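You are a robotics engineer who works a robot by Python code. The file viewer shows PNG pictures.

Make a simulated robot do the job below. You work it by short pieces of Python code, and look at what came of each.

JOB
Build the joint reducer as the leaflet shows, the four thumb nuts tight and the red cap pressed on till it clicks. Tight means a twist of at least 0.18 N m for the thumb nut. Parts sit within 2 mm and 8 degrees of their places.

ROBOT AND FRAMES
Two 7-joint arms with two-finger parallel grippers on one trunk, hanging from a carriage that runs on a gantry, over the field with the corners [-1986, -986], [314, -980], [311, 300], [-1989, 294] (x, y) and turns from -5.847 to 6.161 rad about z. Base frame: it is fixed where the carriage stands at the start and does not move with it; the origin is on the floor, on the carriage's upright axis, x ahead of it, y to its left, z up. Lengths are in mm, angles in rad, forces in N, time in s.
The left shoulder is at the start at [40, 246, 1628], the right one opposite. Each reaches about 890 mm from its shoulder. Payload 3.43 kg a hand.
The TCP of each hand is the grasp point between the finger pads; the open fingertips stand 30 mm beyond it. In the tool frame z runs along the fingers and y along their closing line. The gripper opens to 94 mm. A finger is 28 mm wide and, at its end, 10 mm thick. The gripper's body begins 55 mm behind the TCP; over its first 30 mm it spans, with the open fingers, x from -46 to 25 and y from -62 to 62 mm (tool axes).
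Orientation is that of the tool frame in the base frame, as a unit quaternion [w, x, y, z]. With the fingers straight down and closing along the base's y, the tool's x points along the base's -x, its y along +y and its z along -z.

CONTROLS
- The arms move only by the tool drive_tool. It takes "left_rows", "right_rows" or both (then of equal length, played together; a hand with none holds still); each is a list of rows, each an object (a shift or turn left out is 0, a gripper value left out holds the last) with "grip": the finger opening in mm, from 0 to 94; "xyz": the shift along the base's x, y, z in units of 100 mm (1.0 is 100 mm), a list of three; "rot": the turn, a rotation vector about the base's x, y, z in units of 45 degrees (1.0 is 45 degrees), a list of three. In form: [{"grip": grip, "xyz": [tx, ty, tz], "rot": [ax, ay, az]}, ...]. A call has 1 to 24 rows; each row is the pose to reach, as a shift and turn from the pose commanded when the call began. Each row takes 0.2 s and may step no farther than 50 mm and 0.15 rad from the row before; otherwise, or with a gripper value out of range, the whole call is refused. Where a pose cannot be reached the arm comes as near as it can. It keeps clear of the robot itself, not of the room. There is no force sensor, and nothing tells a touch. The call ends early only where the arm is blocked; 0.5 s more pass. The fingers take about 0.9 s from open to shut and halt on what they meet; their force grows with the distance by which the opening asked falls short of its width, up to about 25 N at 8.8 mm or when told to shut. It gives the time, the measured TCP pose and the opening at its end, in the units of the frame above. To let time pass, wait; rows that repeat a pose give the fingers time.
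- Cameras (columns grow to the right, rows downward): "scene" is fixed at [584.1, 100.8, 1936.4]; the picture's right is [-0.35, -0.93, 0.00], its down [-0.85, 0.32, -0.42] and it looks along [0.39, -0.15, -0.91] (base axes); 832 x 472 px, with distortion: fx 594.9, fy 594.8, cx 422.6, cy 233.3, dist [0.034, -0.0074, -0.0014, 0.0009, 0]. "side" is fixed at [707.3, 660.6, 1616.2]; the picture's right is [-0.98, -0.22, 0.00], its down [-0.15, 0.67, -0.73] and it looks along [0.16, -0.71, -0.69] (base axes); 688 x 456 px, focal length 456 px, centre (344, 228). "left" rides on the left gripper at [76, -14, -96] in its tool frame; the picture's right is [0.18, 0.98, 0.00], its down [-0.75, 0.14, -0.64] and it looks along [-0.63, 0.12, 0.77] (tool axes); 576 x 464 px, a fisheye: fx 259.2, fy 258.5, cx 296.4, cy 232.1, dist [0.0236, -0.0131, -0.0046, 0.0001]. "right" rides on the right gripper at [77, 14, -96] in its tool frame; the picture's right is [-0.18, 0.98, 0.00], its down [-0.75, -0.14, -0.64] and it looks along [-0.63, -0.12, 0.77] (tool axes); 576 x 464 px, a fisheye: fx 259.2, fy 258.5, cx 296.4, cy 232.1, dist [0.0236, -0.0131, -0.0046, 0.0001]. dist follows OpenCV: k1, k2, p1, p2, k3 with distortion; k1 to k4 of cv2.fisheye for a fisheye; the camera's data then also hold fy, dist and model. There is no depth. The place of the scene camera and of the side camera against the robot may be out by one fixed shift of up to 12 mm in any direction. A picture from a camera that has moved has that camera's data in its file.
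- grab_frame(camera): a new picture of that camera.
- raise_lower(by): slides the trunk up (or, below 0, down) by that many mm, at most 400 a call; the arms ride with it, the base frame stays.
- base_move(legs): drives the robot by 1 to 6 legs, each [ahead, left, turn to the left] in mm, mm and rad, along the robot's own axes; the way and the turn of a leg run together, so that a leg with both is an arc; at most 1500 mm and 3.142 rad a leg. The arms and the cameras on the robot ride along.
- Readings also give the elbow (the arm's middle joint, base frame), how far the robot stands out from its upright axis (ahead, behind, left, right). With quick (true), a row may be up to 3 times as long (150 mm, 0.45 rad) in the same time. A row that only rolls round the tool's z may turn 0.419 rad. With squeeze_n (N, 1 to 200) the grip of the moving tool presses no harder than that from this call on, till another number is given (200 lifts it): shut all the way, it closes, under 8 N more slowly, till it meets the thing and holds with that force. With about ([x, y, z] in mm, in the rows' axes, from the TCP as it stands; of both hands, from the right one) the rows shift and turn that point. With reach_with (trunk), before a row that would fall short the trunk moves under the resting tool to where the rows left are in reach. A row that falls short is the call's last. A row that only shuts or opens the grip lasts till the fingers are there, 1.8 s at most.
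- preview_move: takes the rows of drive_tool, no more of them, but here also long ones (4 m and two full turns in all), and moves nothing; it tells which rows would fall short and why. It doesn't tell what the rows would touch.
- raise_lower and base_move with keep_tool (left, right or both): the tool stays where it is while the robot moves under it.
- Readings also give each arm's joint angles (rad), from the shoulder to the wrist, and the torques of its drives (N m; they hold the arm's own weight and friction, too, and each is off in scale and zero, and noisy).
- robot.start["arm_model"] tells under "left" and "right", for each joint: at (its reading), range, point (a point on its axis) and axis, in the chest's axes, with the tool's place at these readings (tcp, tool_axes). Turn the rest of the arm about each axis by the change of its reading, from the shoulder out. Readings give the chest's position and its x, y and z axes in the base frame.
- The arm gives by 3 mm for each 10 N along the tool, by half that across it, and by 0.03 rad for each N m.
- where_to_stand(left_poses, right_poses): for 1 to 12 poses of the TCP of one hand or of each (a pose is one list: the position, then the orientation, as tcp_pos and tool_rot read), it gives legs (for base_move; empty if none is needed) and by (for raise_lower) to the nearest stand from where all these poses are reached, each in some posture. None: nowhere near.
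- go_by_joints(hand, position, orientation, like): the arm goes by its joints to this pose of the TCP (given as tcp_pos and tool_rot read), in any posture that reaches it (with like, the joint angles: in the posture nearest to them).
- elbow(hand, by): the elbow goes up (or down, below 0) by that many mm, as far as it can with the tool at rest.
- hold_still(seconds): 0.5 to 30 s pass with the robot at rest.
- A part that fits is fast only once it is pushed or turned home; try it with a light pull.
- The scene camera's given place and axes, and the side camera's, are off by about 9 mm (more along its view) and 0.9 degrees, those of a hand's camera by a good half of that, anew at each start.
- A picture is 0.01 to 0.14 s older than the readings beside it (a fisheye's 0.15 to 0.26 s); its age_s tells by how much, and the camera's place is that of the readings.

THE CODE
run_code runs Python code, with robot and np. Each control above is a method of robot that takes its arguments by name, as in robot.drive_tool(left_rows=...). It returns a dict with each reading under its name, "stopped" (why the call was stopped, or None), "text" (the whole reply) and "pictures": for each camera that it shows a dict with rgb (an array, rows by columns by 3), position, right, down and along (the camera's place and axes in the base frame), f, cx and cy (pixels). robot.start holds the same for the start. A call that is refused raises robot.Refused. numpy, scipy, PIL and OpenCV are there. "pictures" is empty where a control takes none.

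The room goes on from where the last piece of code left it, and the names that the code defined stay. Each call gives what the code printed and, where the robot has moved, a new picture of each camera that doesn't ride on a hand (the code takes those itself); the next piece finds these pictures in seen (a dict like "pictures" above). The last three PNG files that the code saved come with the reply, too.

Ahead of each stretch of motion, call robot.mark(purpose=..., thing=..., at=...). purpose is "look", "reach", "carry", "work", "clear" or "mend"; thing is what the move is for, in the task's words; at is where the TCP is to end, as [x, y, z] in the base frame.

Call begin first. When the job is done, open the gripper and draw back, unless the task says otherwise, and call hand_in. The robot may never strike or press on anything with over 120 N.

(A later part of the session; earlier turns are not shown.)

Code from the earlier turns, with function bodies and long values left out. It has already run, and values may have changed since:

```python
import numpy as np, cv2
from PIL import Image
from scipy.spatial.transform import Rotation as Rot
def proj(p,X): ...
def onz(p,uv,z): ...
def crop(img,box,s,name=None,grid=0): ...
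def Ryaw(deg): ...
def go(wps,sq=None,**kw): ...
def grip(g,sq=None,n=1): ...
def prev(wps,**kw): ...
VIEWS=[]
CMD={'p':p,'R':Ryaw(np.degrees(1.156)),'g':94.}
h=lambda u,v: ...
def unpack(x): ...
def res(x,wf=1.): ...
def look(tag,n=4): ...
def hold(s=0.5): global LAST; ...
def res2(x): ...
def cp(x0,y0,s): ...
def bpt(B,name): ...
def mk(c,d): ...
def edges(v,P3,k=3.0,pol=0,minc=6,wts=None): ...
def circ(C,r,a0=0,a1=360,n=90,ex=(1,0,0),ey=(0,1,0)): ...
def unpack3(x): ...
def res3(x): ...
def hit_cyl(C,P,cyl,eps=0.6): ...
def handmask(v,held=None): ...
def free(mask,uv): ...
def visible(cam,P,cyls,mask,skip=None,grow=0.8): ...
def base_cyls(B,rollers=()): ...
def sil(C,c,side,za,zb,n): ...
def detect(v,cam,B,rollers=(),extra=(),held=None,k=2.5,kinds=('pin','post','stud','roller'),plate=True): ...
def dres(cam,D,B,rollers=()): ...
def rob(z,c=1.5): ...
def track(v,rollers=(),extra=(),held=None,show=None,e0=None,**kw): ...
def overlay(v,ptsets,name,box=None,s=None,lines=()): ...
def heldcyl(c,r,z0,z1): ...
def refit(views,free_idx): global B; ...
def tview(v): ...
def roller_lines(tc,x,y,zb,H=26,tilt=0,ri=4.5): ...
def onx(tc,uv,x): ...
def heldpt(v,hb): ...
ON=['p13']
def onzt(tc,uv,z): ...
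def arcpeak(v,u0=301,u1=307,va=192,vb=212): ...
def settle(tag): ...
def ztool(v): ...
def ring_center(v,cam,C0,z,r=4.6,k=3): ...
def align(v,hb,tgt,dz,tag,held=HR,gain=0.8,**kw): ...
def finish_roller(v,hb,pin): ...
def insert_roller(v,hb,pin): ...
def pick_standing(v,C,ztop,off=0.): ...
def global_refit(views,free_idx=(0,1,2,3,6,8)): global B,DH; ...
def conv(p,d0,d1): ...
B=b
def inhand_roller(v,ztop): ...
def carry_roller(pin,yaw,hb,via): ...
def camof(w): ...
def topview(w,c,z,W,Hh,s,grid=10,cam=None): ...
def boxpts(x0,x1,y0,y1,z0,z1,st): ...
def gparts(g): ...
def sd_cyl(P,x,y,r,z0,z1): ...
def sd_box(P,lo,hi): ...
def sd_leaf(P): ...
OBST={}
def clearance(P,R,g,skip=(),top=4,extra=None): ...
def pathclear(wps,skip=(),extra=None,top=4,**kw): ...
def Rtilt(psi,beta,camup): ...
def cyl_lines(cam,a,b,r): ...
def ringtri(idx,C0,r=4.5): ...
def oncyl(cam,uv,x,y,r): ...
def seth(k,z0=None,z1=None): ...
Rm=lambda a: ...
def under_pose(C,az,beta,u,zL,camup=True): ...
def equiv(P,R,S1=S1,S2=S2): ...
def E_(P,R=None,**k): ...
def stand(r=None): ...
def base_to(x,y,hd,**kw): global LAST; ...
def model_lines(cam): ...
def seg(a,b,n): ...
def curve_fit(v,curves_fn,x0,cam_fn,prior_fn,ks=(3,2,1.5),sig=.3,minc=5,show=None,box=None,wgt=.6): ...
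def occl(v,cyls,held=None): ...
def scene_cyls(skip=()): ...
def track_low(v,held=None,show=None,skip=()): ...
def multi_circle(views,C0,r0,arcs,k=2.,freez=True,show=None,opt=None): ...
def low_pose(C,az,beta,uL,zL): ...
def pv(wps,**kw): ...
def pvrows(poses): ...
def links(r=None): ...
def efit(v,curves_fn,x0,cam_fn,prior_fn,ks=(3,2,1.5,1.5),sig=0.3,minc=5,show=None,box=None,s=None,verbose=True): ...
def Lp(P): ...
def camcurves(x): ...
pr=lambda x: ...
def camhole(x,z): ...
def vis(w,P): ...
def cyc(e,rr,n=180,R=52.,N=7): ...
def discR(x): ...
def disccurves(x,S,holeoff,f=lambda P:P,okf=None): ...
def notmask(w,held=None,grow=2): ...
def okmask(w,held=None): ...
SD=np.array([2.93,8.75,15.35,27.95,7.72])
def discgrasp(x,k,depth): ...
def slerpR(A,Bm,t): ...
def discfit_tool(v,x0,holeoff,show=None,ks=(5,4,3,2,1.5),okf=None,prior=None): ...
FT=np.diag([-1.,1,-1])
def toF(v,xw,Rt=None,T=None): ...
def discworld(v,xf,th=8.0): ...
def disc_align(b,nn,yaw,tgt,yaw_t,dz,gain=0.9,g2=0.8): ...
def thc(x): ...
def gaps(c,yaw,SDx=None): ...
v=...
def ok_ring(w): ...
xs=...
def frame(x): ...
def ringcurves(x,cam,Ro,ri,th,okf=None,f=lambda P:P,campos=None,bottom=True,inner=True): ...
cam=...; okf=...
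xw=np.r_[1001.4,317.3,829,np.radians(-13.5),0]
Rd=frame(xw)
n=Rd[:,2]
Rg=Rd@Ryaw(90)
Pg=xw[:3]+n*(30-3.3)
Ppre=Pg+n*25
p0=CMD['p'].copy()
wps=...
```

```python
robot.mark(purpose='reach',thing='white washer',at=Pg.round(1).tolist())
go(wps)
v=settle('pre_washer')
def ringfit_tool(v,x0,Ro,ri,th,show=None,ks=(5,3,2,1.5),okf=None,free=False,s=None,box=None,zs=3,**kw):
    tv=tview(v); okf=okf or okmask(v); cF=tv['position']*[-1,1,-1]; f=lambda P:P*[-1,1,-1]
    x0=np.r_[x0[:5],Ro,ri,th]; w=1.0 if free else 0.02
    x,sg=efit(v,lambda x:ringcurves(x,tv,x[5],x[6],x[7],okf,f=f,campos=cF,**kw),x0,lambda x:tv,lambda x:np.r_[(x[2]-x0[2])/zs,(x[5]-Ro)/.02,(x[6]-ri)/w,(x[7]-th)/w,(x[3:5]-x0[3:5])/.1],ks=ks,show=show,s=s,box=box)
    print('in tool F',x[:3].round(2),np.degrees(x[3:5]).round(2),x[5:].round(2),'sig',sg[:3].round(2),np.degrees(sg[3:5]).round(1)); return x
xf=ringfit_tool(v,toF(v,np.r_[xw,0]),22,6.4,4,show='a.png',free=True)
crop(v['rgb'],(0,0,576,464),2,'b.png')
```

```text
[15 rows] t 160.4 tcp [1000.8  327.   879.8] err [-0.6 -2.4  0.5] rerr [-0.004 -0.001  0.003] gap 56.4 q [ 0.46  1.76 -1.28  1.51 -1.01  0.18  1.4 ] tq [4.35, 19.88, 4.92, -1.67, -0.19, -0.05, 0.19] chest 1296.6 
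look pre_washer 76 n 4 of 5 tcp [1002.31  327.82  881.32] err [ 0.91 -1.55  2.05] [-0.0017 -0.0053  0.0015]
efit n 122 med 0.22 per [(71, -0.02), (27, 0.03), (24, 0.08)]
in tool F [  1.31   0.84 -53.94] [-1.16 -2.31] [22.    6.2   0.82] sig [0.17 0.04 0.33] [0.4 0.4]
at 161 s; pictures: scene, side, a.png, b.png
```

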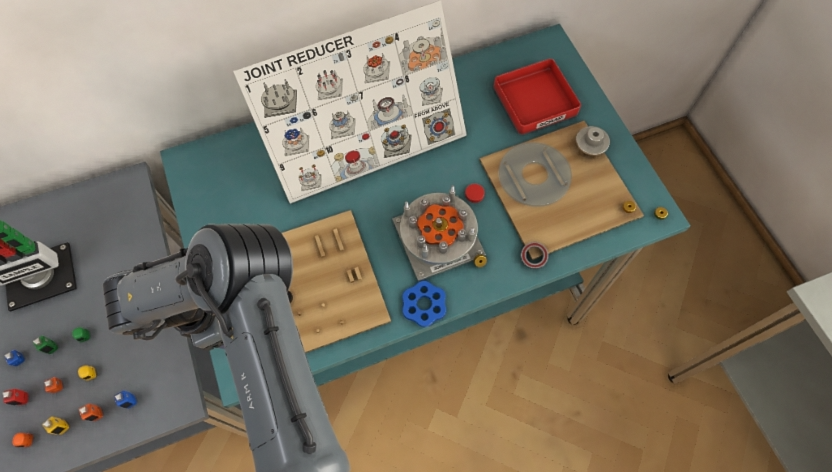

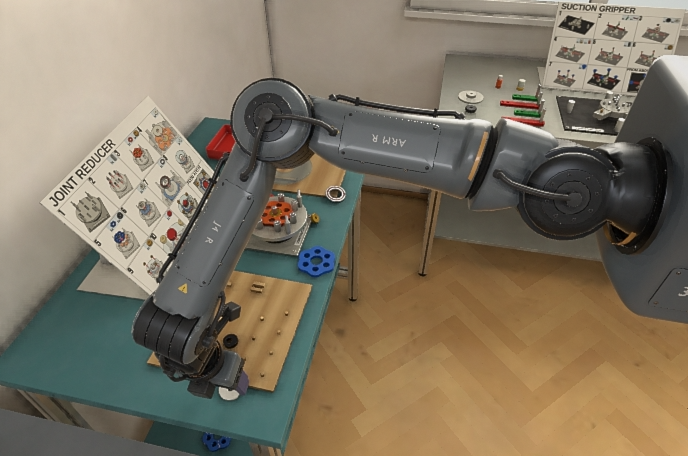

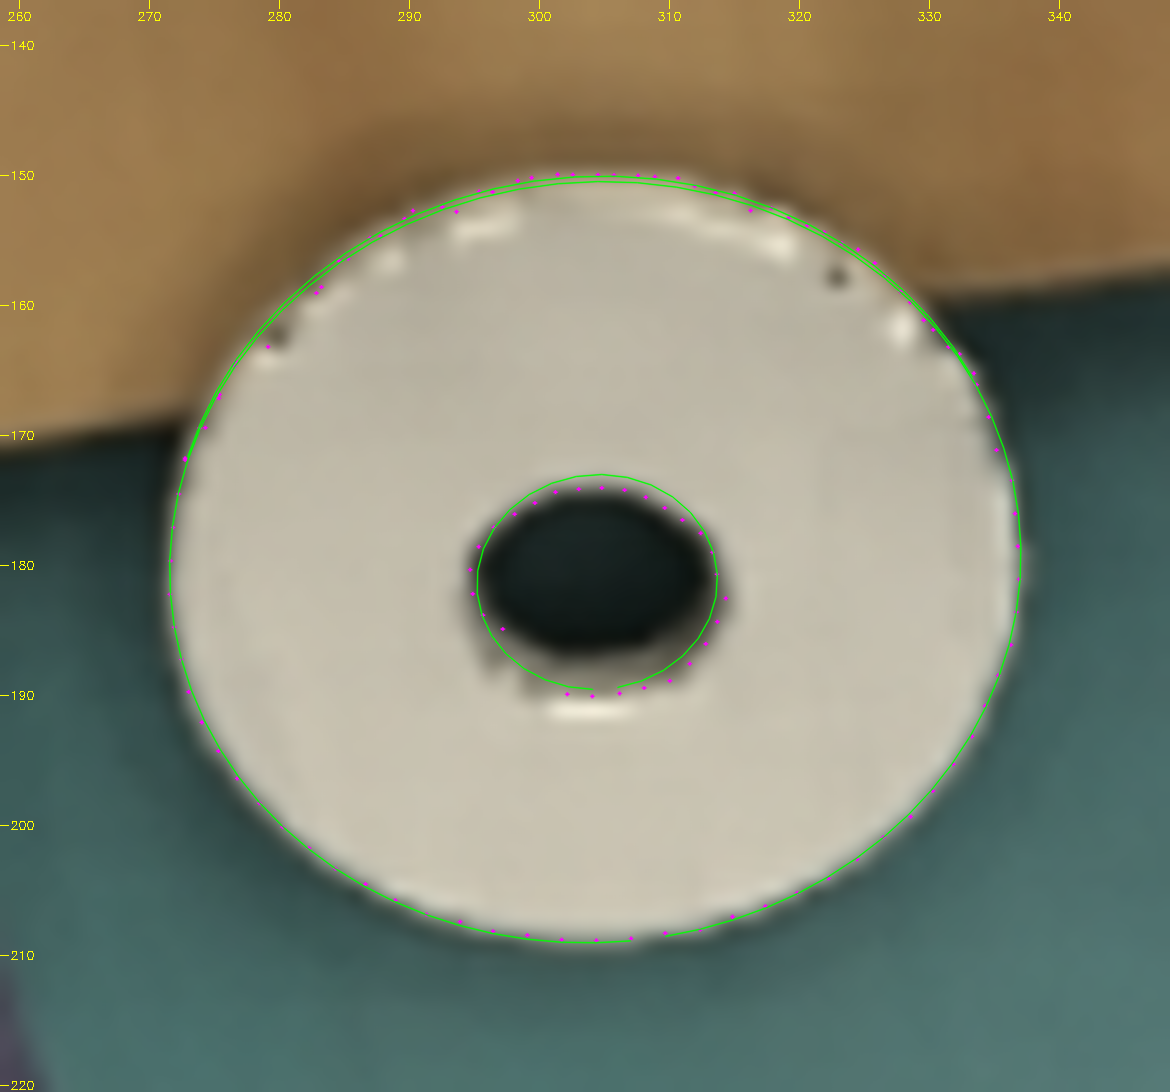

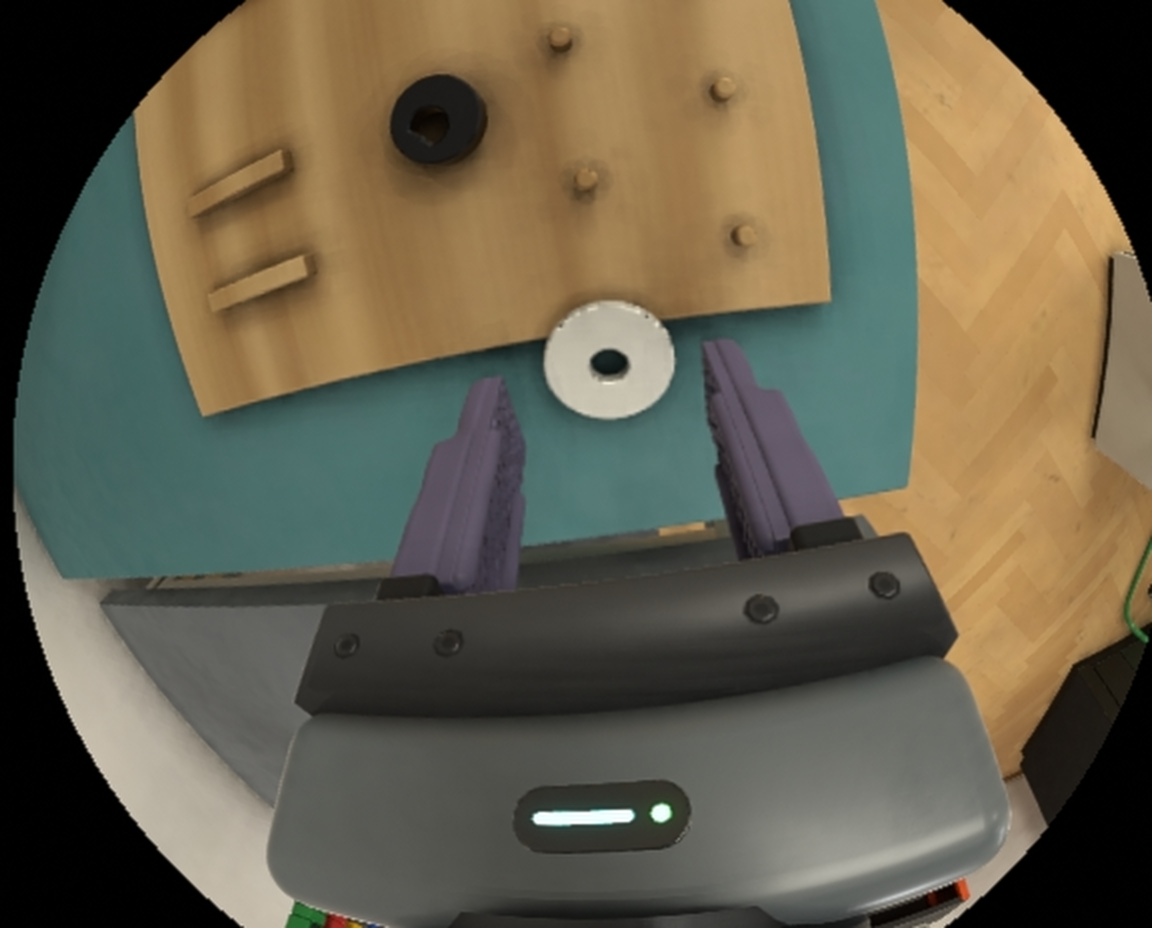

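```python
def silcurves(x,campos,Ro,ri,th,okf=None,f=lambda P:P,ch=0.35,inner=True,span=80):
    Rm=frame(x); T=lambda P:f(x[:3]+P@Rm.T); o={} if okf is None else dict(ok=okf)
    d=Rm.T@(campos-x[:3]); a=np.degrees(np.arctan2(d[1],d[0]))
    C=[(T(circ([0,0,-ch],Ro,a+180-span-10,a+180+span+10,44)),o),(T(circ([0,0,-th+ch],Ro,a-span,a+span,40)),o)]
    if inner: C+=[(T(circ([0,0,-ch],ri,a-60,a+60,14)),o),(T(circ([0,0,-th+ch],ri,a+125,a+235,14)),o)]
    return C
def silfit_tool(v,x0,Ro,ri,th,show=None,ks=(4,3,2,1.5),okf=None,free=False,s=None,box=None,zs=3,ts=.1,**kw):
    tv=tview(v); okf=okf or okmask(v); cF=tv['position']*[-1,1,-1]; f=lambda P:P*[-1,1,-1]
    x0=np.r_[x0[:5],Ro,ri,th]; w=0.7 if free else 0.02
    x,sg=efit(v,lambda x:silcurves(x,cF,x[5],x[6],x[7],okf,f=f,**kw),x0,lambda x:tv,lambda x:np.r_[(x[2]-x0[2])/zs,(x[5]-Ro)/.02,(x[6]-ri)/w,(x[7]-th)/w,(x[3:5]-x0[3:5])/ts],ks=ks,show=show,s=s,box=box)
    print('in tool F',x[:3].round(2),np.degrees(x[3:5]).round(2),x[5:].round(2),'sig',sg[:3].round(2),np.degrees(sg[3:5]).round(1)); return x
xf=silfit_tool(v,np.r_[1.5,0.8,-53,0,0],22,6.5,4,show='a.png',free=True)
print('world',v['tcp']+v['toolR']@FT@xf[:3])
cam=camof(v)
# board edge, from the picture
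for uv in ((265,170.2),(335,158.7),(200,184),(400,151.5)): print(onz(cam,uv,828).round(1))
```

```text
efit n 107 med 0.12 per [(44, -0.01), (38, 0.01), (14, -0.11), (11, 0.23)]
in tool F [  2.17   0.66 -53.85] [-0.3   0.93] [22.    6.33  4.51] sig [0.24 0.06 0.35] [0.5 0.7]
world [1001.94246262  317.26711903  828.46524888]
[1026.4  304.2  828. ]
[979.4 304.4 828. ]
[1075.2  304.2  828. ]
[934.8 305.  828. ]
at 161 s; pictures: a.png
```

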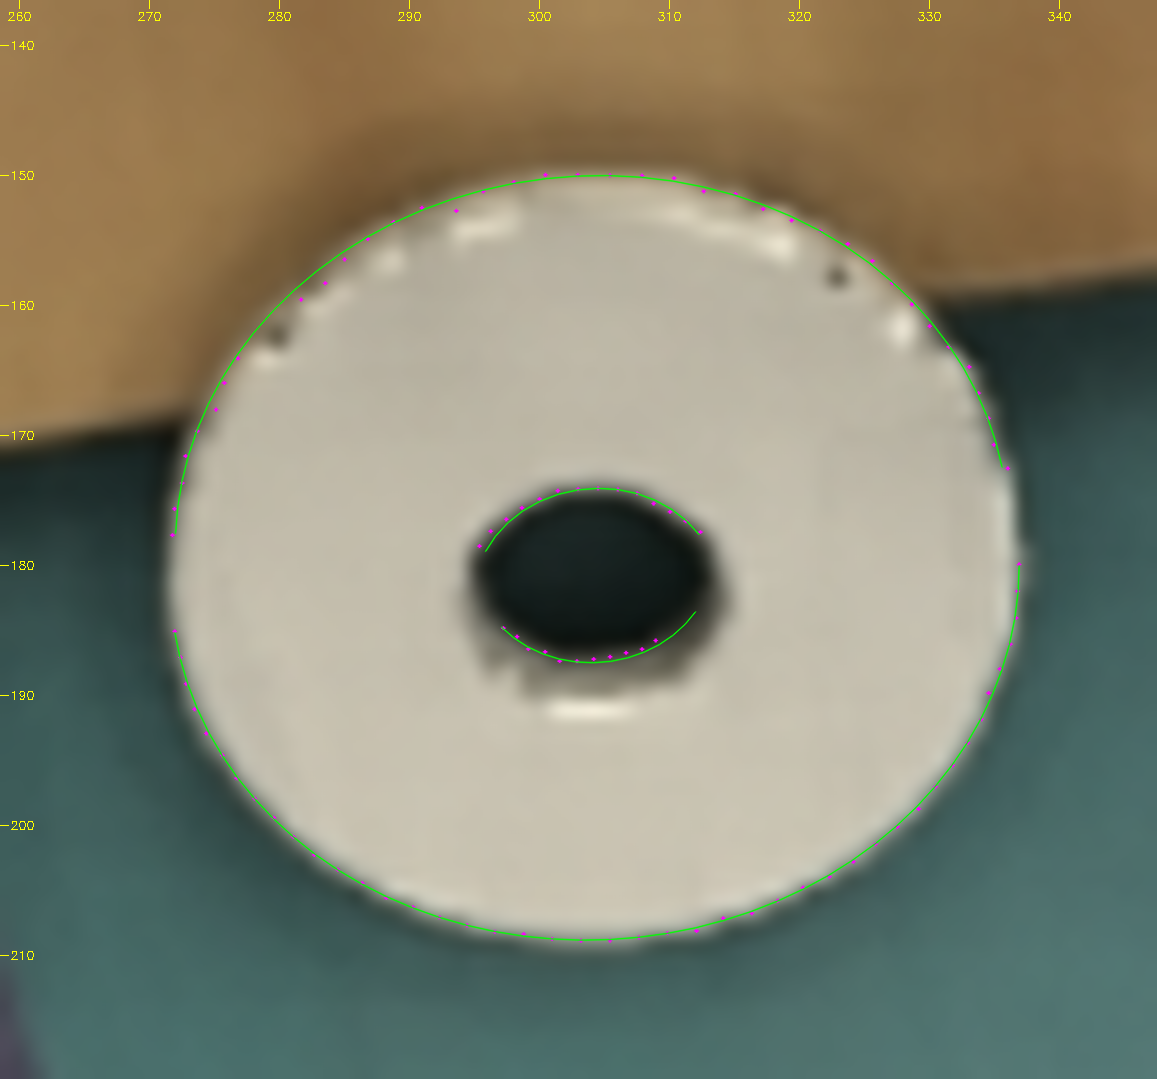

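```python
dP=CMD['R']@FT@(xf[:3]-[-2.3,0,-26.6]); print(dP)
go([dict(p=CMD['p']+dP*[1,1,1],v=14)],vend=3)
v=settle('at_washer')
xf=silfit_tool(v,np.r_[-2.3,0,-26.6,xf[3:5]],22,6.35,4.4,show='a.png',ts=.02)
crop(v['rgb'],(200,120,410,270),5,'b.png')
```

```text
[ -0.66318967  -2.01807739 -27.53872688]
[3 rows] t 161.8 tcp [1001.2  326.5  852.2] err [ 0.5 -0.9  0.5] rerr [-0.001 -0.001  0.003] gap 56.8 q [ 0.44  1.7  -1.31  1.46 -0.96  0.17  1.4 ] tq [3.38, 18.61, 4.37, -2.91, -0.05, -0.39, 0.1] chest 1296.7 
look at_washer 77 n 4 of 5 tcp [1000.12  326.89  852.57] err [-0.61 -0.46  0.83] [0.0008 0.0003 0.0009]
efit n 108 med 0.12 per [(44, -0.01), (37, -0.01), (14, 0.17), (13, 0.24)]
in tool F [ -3.28  -0.15 -26.8 ] [0.09 0.49] [22.    6.34  4.41] sig [0.14 0.05 0.26] [0.3 0.3]
at 162 s; pictures: scene, side, a.png, b.png
```

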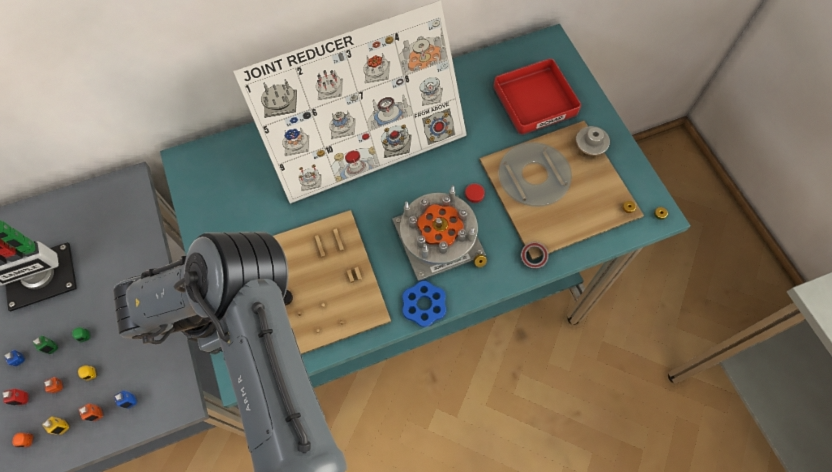

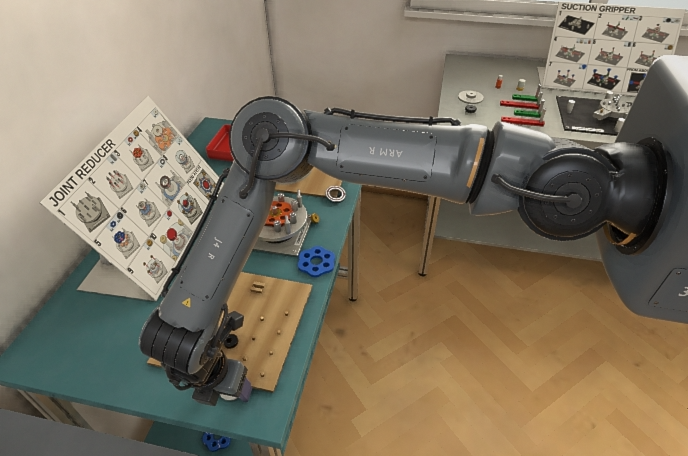

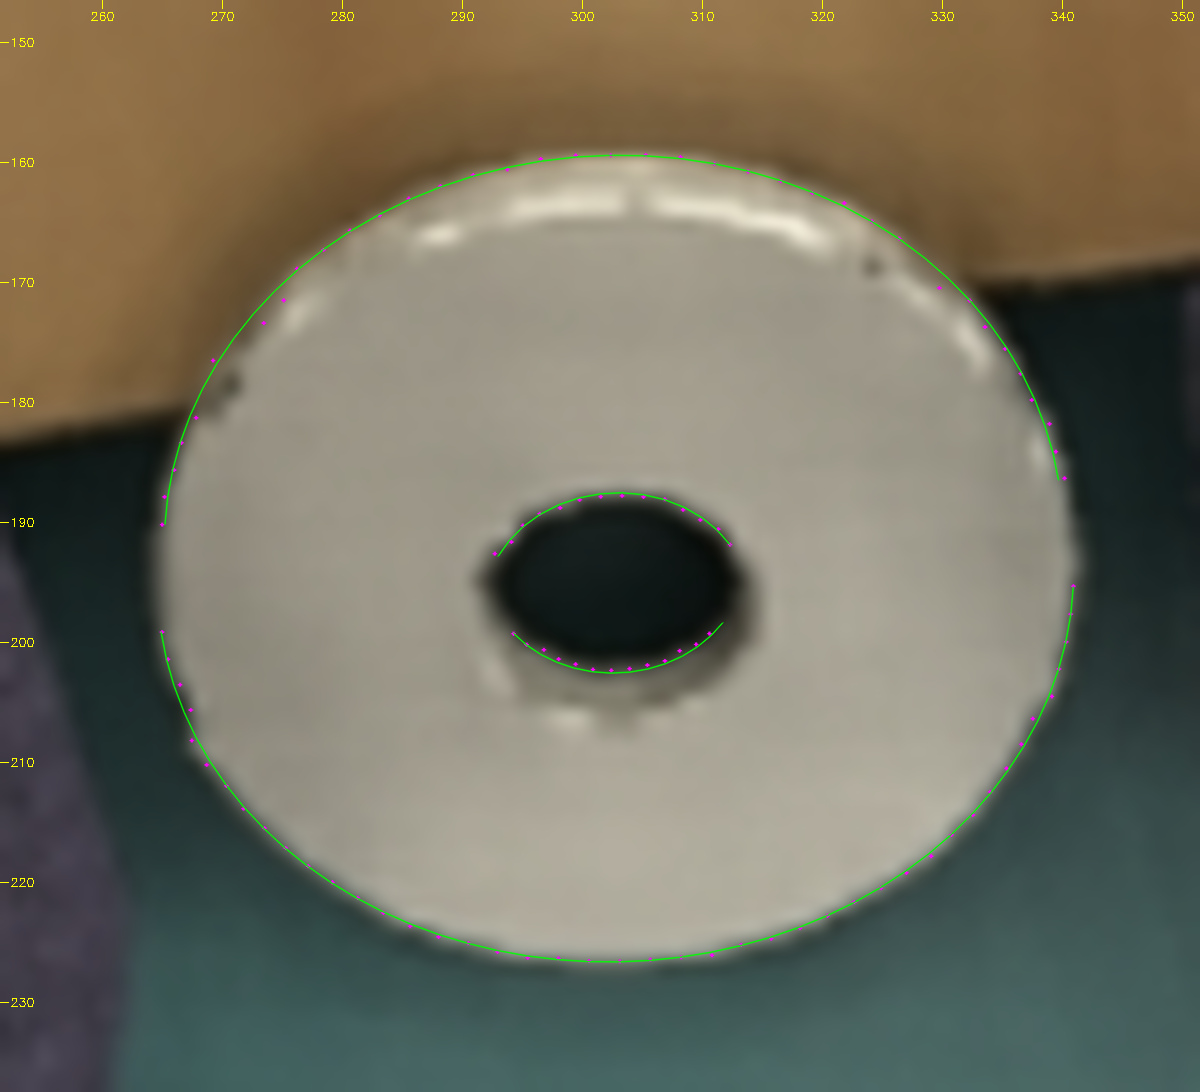

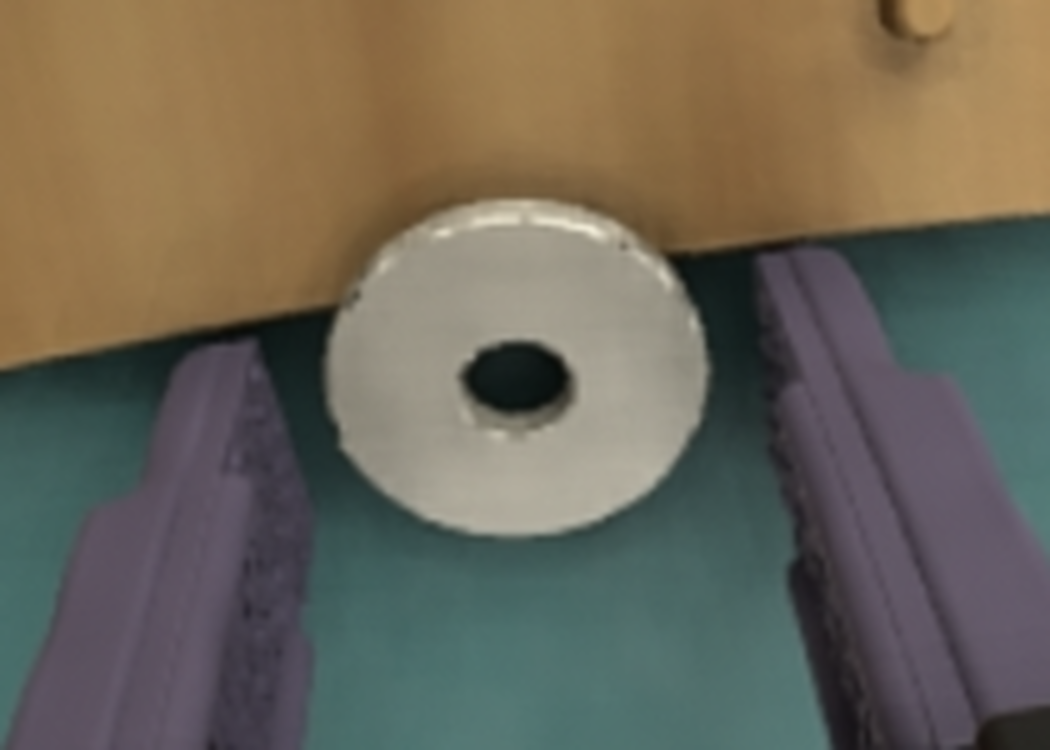

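```python
grip(0)
v=settle('held_washer')
xf=silfit_tool(v,xf,22,6.35,4.4,show='a.png',ts=.05)
Rpl=Ryaw(90)
def place_tcp(R,cF,tgt): return np.array(tgt,float)-R@FT@cF
cb=xf[:3]+frame(xf)@[0,0,-4.4]
Ppl=place_tcp(Rpl,cb,[B[0],B[1],910])
p0=CMD['p'].copy()
wps=[dict(p=p0+n*25+[0,0,10],R=CMD['R'],g=0,r=15,v=20),dict(p=np.array([1020,160,972.]),r=70),dict(p=Ppl+[0,6,33],R=Rpl,r=20),dict(p=Ppl,R=Rpl,v=20)]
prev(wps)
HW=np.r_[circ([3,0,26],23,n=24),circ([3,0,31.5],23,n=24)]
print(pathclear([dict(w,g=44) for w in wps],extra=HW,start=(p0,CMD['R'],44),top=5))
```

```text
[1 rows] t 163.5 tcp [1001.6  326.2  852. ] err [ 0.9 -1.2  0.3] rerr [ 0.003 -0.003  0.002] gap 43.2 q [ 0.44  1.71 -1.31  1.46 -0.95  0.17  1.4 ] tq [3.16, 19.27, 3.98, -1.96, -0.32, -0.09, 0.07] chest 1296.6 
look held_washer 78 n 4 of 5 tcp [1000.84  326.72  853.76] err [ 0.1  -0.63  2.03] [0.0048 0.0014 0.0001]
efit n 82 med 0.09 per [(27, -0.03), (27, -0.01), (14, 0.09), (14, 0.18)]
in tool F [ -3.26  -0.11 -26.73] [-1.64  1.06] [22.    6.34  4.4 ] sig [0.24 0.06 0.45] [0.4 0.5]
15 rows: every row is in reach
[(1.7, 0, 'held', 'table'), (2.1, 0, 'held', 'boardL'), (3.2, 0, 'finger', 'boardL'), (4.6, 0, 'finger', 'table'), (5.7, 0, 'held', 'pegs')]
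at 164 s; pictures: scene, side, a.png
```

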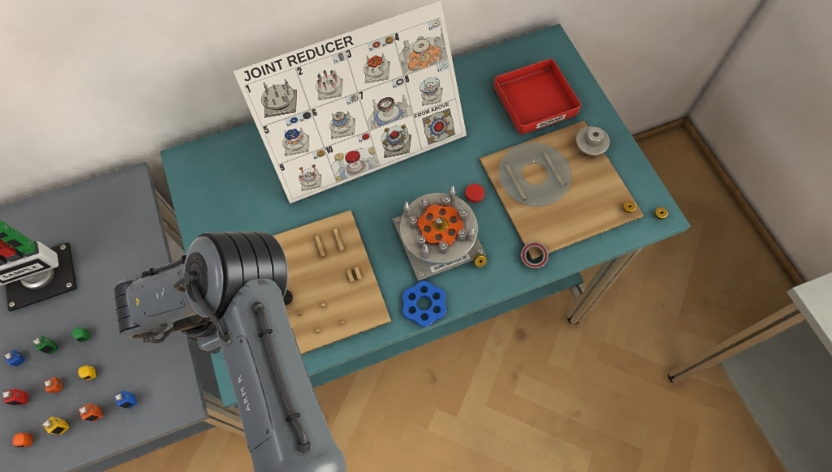

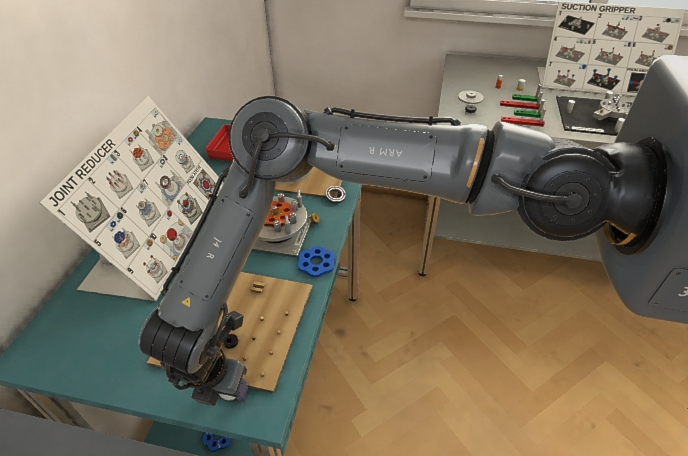

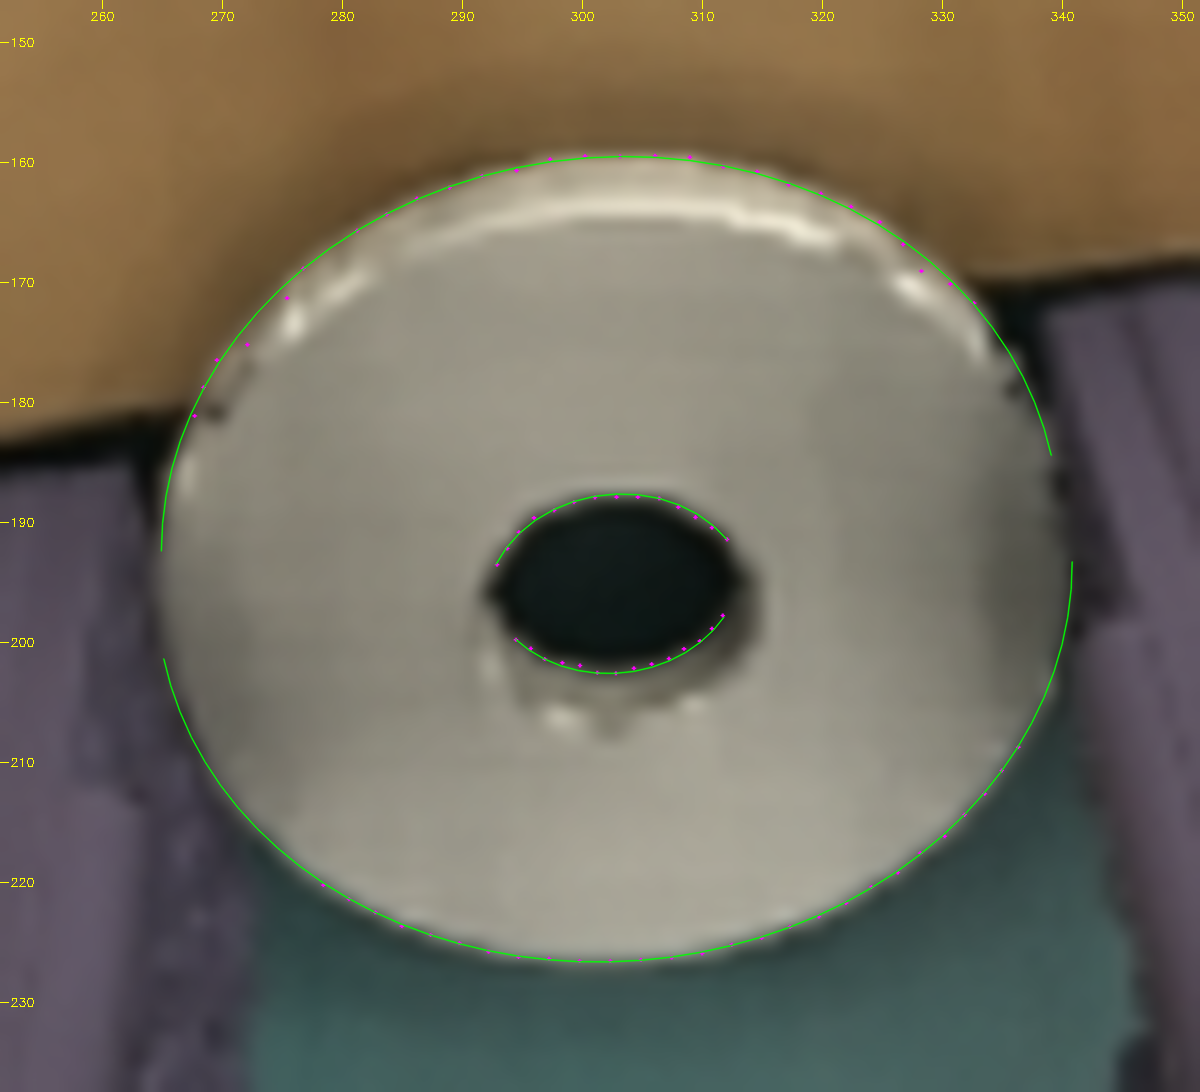

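```python
robot.mark(purpose='carry',thing='white washer',at=(Ppl-[0,0,26]).round(1).tolist())
wps[-1]['p']=Ppl-[1.0,0,0.3]
go(wps,vend=4)
v=settle('hov_washer')
xf=silfit_tool(v,xf,22,6.35,4.4,ts=.05)
track(v,rollers=ON,held=HW,show='a.png')
def ringworld(v,xf,th):
    RFw=v['TR']@FT; Rd=RFw@frame(xf); c=v['T']+RFw@xf[:3]; n=Rd[:,2]; b=c-n*th
    print('bottom',(b-[B[0],B[1],0]).round(2),'tilt n',np.degrees(n[:2]).round(2),'tip z',(v['T'][2]-30).round(2),'tool-cmd',(v['T']-CMD['p']).round(2)); return b,n
b,nn=ringworld(v,xf,4.4)
crop(v['rgb'],(230,120,380,250),7,'b.png')
```

```text
[16 rows] t 167.7 tcp [1052.6 -105.7  940.9] err [ 1.1 -1.2  0.1] rerr [-0.006  0.003  0.006] gap 43.2 q [ 1.07  2.3  -2.52  1.17 -0.3   0.71  0.78] tq [-12.49, 9.77, 0.45, -6.44, 0.22, 0.02, 0.06] chest 1295.4 
look hov_washer 79 n 4 of 5 tcp [1053.19 -105.08  940.96] err [ 1.71 -0.56  0.13] [-0.0051  0.0038  0.0005]
efit n 77 med 0.16 per [(26, -0.01), (25, -0.05), (14, 0.18), (12, 0.1)]
in tool F [ -3.2   -0.05 -26.86] [-1.7  1.1] [22.    6.34  4.4 ] sig [0.28 0.06 0.51] [0.4 0.5]
track hov_washer e [-0.16 -0.3   0.54] [ 0.0008 -0.0001  0.0017] n 175 med 0.16 tool [1053.03 -105.38  941.5 ]
bottom [  0.38  -0.94 910.26] tilt n [-1.49  1.34] tip z 911.5 tool-cmd [ 1.55 -0.86  0.68]
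at 168 s; pictures: scene, side, a.png, b.png
```

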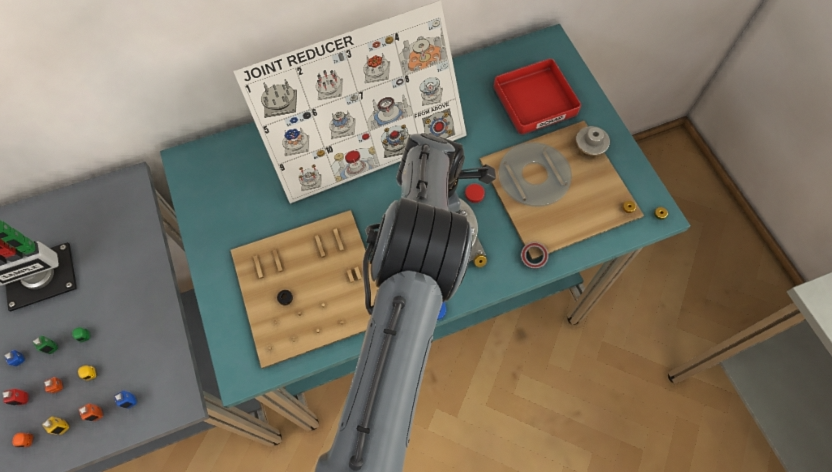

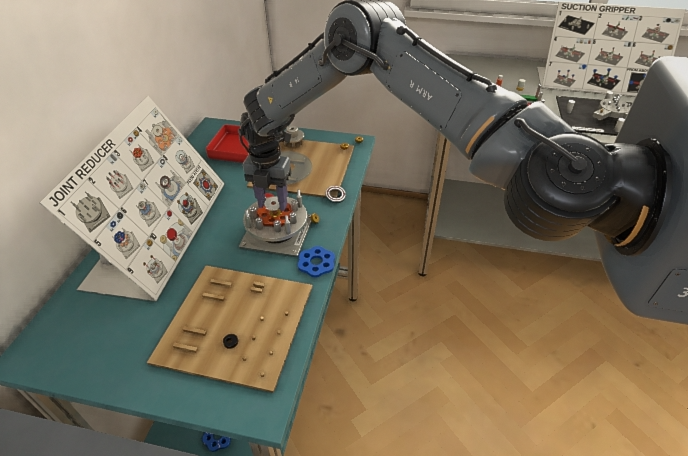

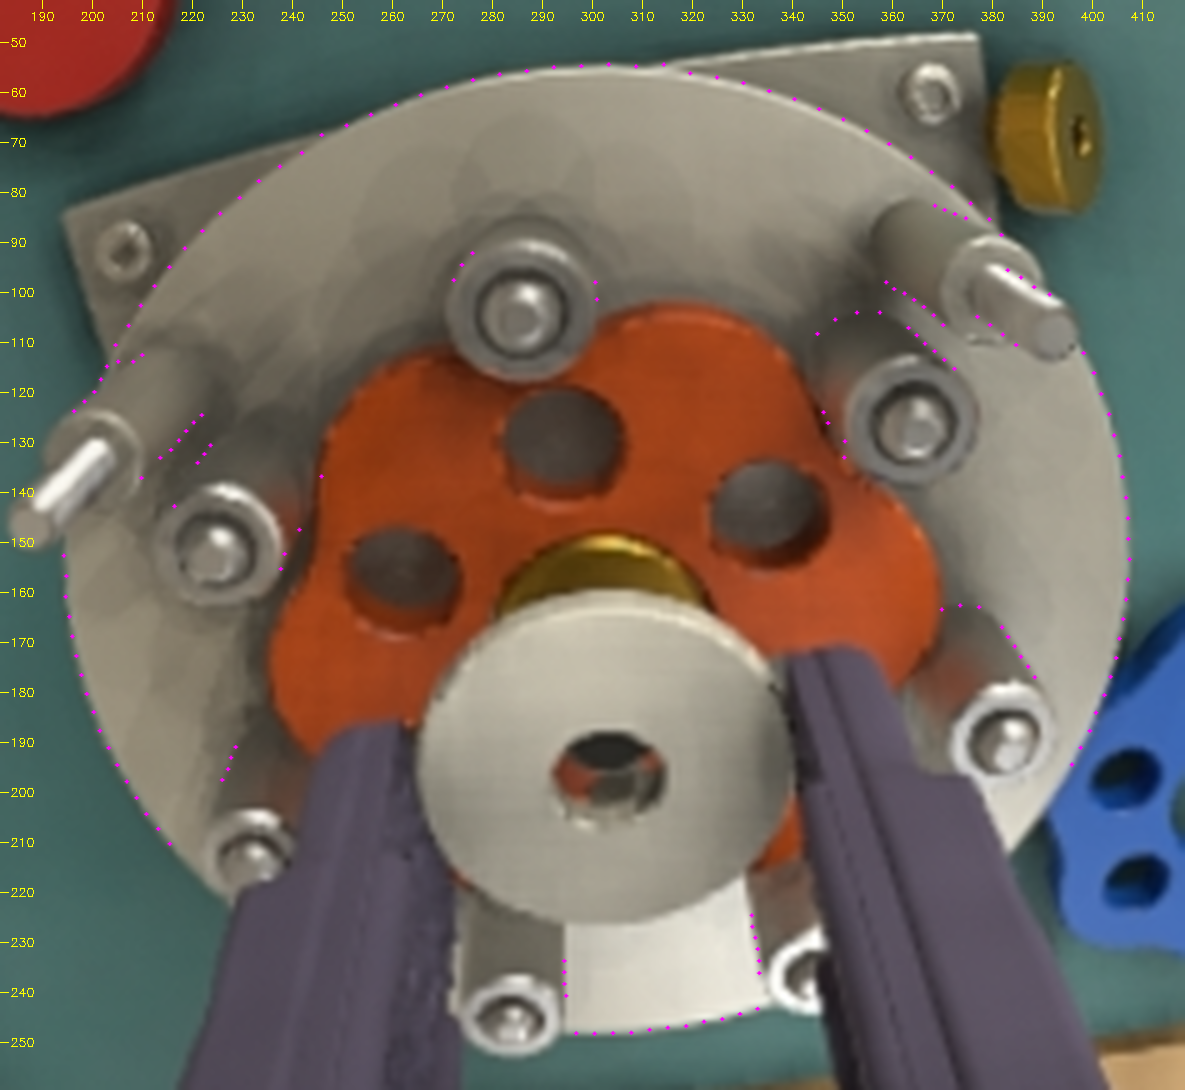

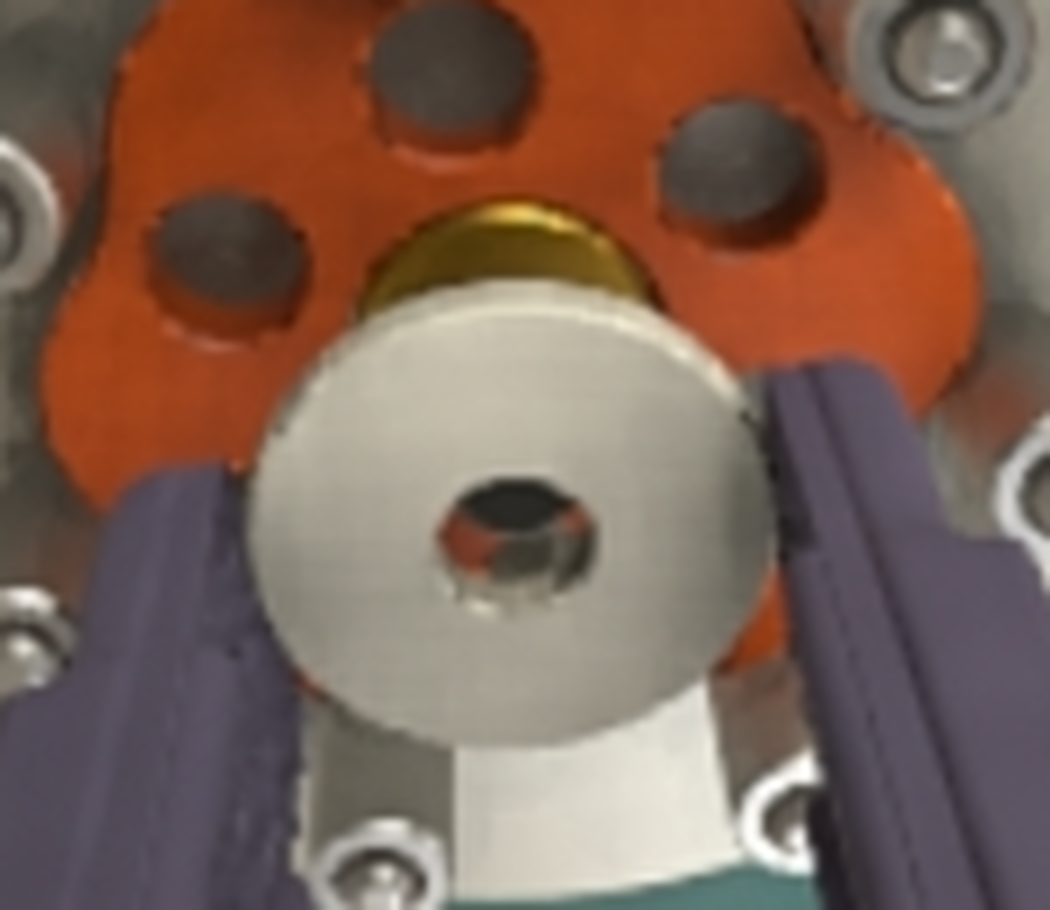

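```python
p0=CMD['p'].copy()
go([dict(p=p0+[-0.35,0.85,-3.5],v=4),dict(p=p0+[-0.35,0.85,-9.5],v=4)],vend=3)
v=settle('on_washer'); xf=silfit_tool(v,xf,22,6.35,4.4,ts=.05,inner=False); track(v,rollers=ON,held=HW); b,nn=ringworld(v,xf,4.4)
crop(v['rgb'],(230,120,380,250),7,'b.png')
```

```text
[3 rows] t 169.3 tcp [1052.  -104.7  931. ] err [ 0.9 -1.  -0.3] rerr [-0.006  0.003  0.006] gap 43.2 q [ 1.12  2.31 -2.52  1.15 -0.36  0.69  0.73] tq [-12.21, 10.05, 1.19, -6.84, 0.19, 0.09, 0.12] chest 1295.8 
look on_washer 80 n 4 of 5 tcp [1051.99 -103.88  932.2 ] err [ 0.85 -0.22  0.87] [-0.0023  0.0022  0.0026]
efit n 51 med 0.13 per [(25, -0.03), (26, -0.04)]
in tool F [ -3.29  -0.04 -26.7 ] [-2.08  0.97] [22.    6.35  4.4 ] sig [0.28 0.08 0.54] [0.4 0.6]
track on_washer e [ 0.33 -0.54  0.6 ] [-0.0002  0.0006  0.0006] n 183 med 0.16 tool [1052.31 -104.42  932.79]
bottom [ -0.28  -0.   901.7 ] tilt n [-1.92  1.11] tip z 902.79 tool-cmd [ 1.18 -0.76  1.46]
at 170 s; pictures: scene, side, b.png
```

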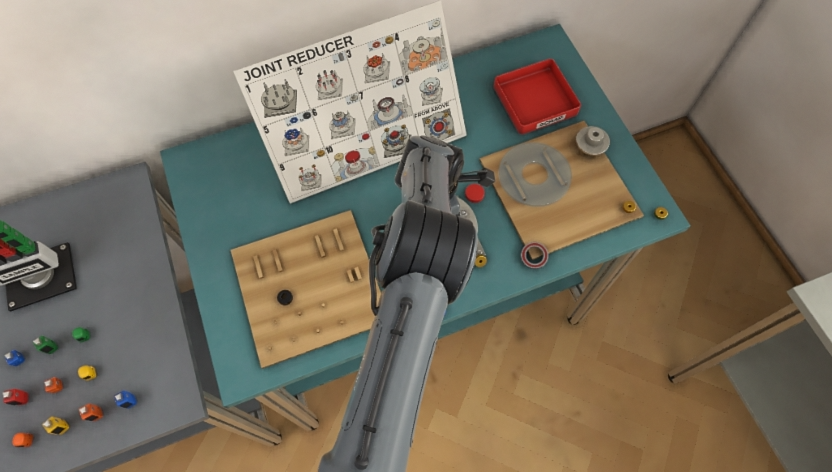

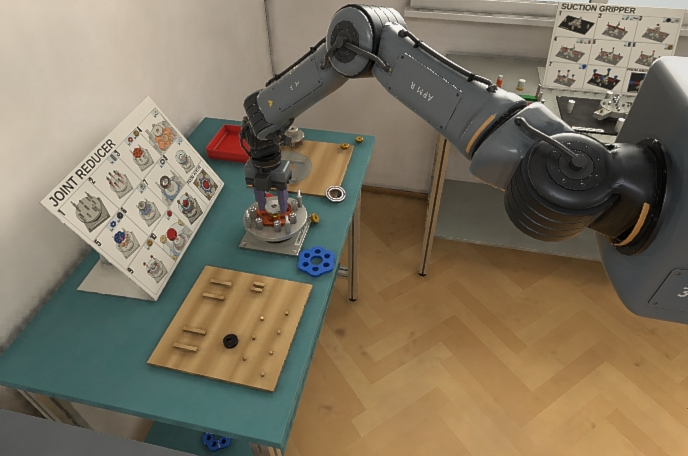

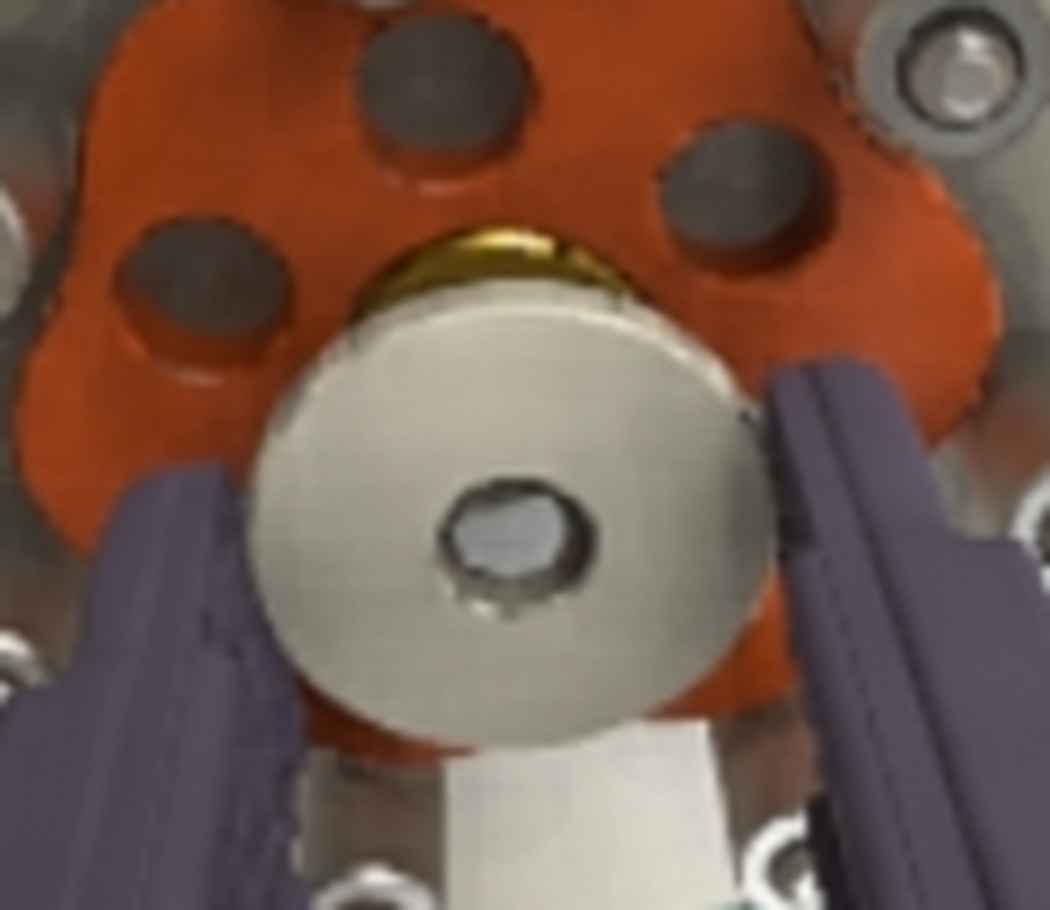

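```python
p0=CMD['p'].copy()
go([dict(p=p0+[0.2,0,-18.3],v=7)],vend=2.5)
v=settle('dn_washer'); xf=silfit_tool(v,xf,22,6.35,4.4,ts=.05,inner=False); track(v,rollers=ON,held=HW); b,nn=ringworld(v,xf,4.4)
if b[2]<886:
    robot.mark(purpose='clear',thing='white washer',at=CMD['p'].round(1).tolist())
    grip(51)
    v=look('rel_washer'); track(v,rollers=ON,held=HW)
    xf=silfit_tool(v,xf,22,6.35,4.4,ts=.05,inner=False); b,nn=ringworld(v,xf,4.4)
crop(v['rgb'],(200,100,410,270),5,'b.png')
```

```text
[3 rows] t 170.9 tcp [1051.5 -103.1  914.9] err [0.2 0.6 1.9] rerr [-0.001  0.001  0.004] gap 43.2 q [ 1.21  2.31 -2.53  1.11 -0.42  0.67  0.68] tq [-12.54, 8.74, 0.41, -6.73, -0.07, -0.35, 0.04] chest 1295.3 
look dn_washer 81 n 4 of 5 tcp [1051.9  -104.04  914.6 ] err [ 0.57 -0.37  1.57] [0.0013 0.0002 0.0024]
efit n 51 med 0.17 per [(26, 0.04), (25, -0.06)]
in tool F [ -1.59  -0.1  -27.43] [-2.32  4.65] [22.    6.35  4.4 ] sig [0.37 0.09 0.69] [0.4 0.6]
track dn_washer e [ 0.51 -0.65  1.02] [ 0.0004 -0.0003  0.002 ] n 206 med 0.19 tool [1052.41 -104.69  915.62]
bottom [ -0.03   1.28 883.8 ] tilt n [-2.34  4.53] tip z 885.62 tool-cmd [ 1.08 -1.02  2.59]
[1 rows] t 171.9 tcp [1050.8 -105.9  913. ] err [-0.5 -2.2 -0. ] rerr [0.    0.    0.004] gap 51.0 q [ 1.21  2.31 -2.53  1.1  -0.42  0.67  0.67] tq [-12.94, 7.8, 1.19, -5.67, 0.15, -0.05, 0.1] chest 1295.3 
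look rel_washer 82 n 4 of 5 tcp [1051.59 -106.27  914.92] err [ 0.25 -2.6   1.89] [ 0.0002 -0.0004  0.0007]
track rel_washer e [0.86 1.36 0.75] [0.0025 0.0004 0.0013] n 198 med 0.22 tool [1052.45 -104.91  915.67]
efit n 78 med 0.22 per [(39, 0.06), (39, 0.0)]
in tool F [ -1.99  -0.1  -26.98] [-1.51  5.03] [22.    6.35  4.4 ] sig [0.18 0.05 0.32] [0.3 0.3]
bottom [ -0.05   0.66 884.3 ] tilt n [-1.51  4.87] tip z 885.67 tool-cmd [ 1.12 -1.24  2.65]
at 172 s; pictures: scene, side, b.png
```

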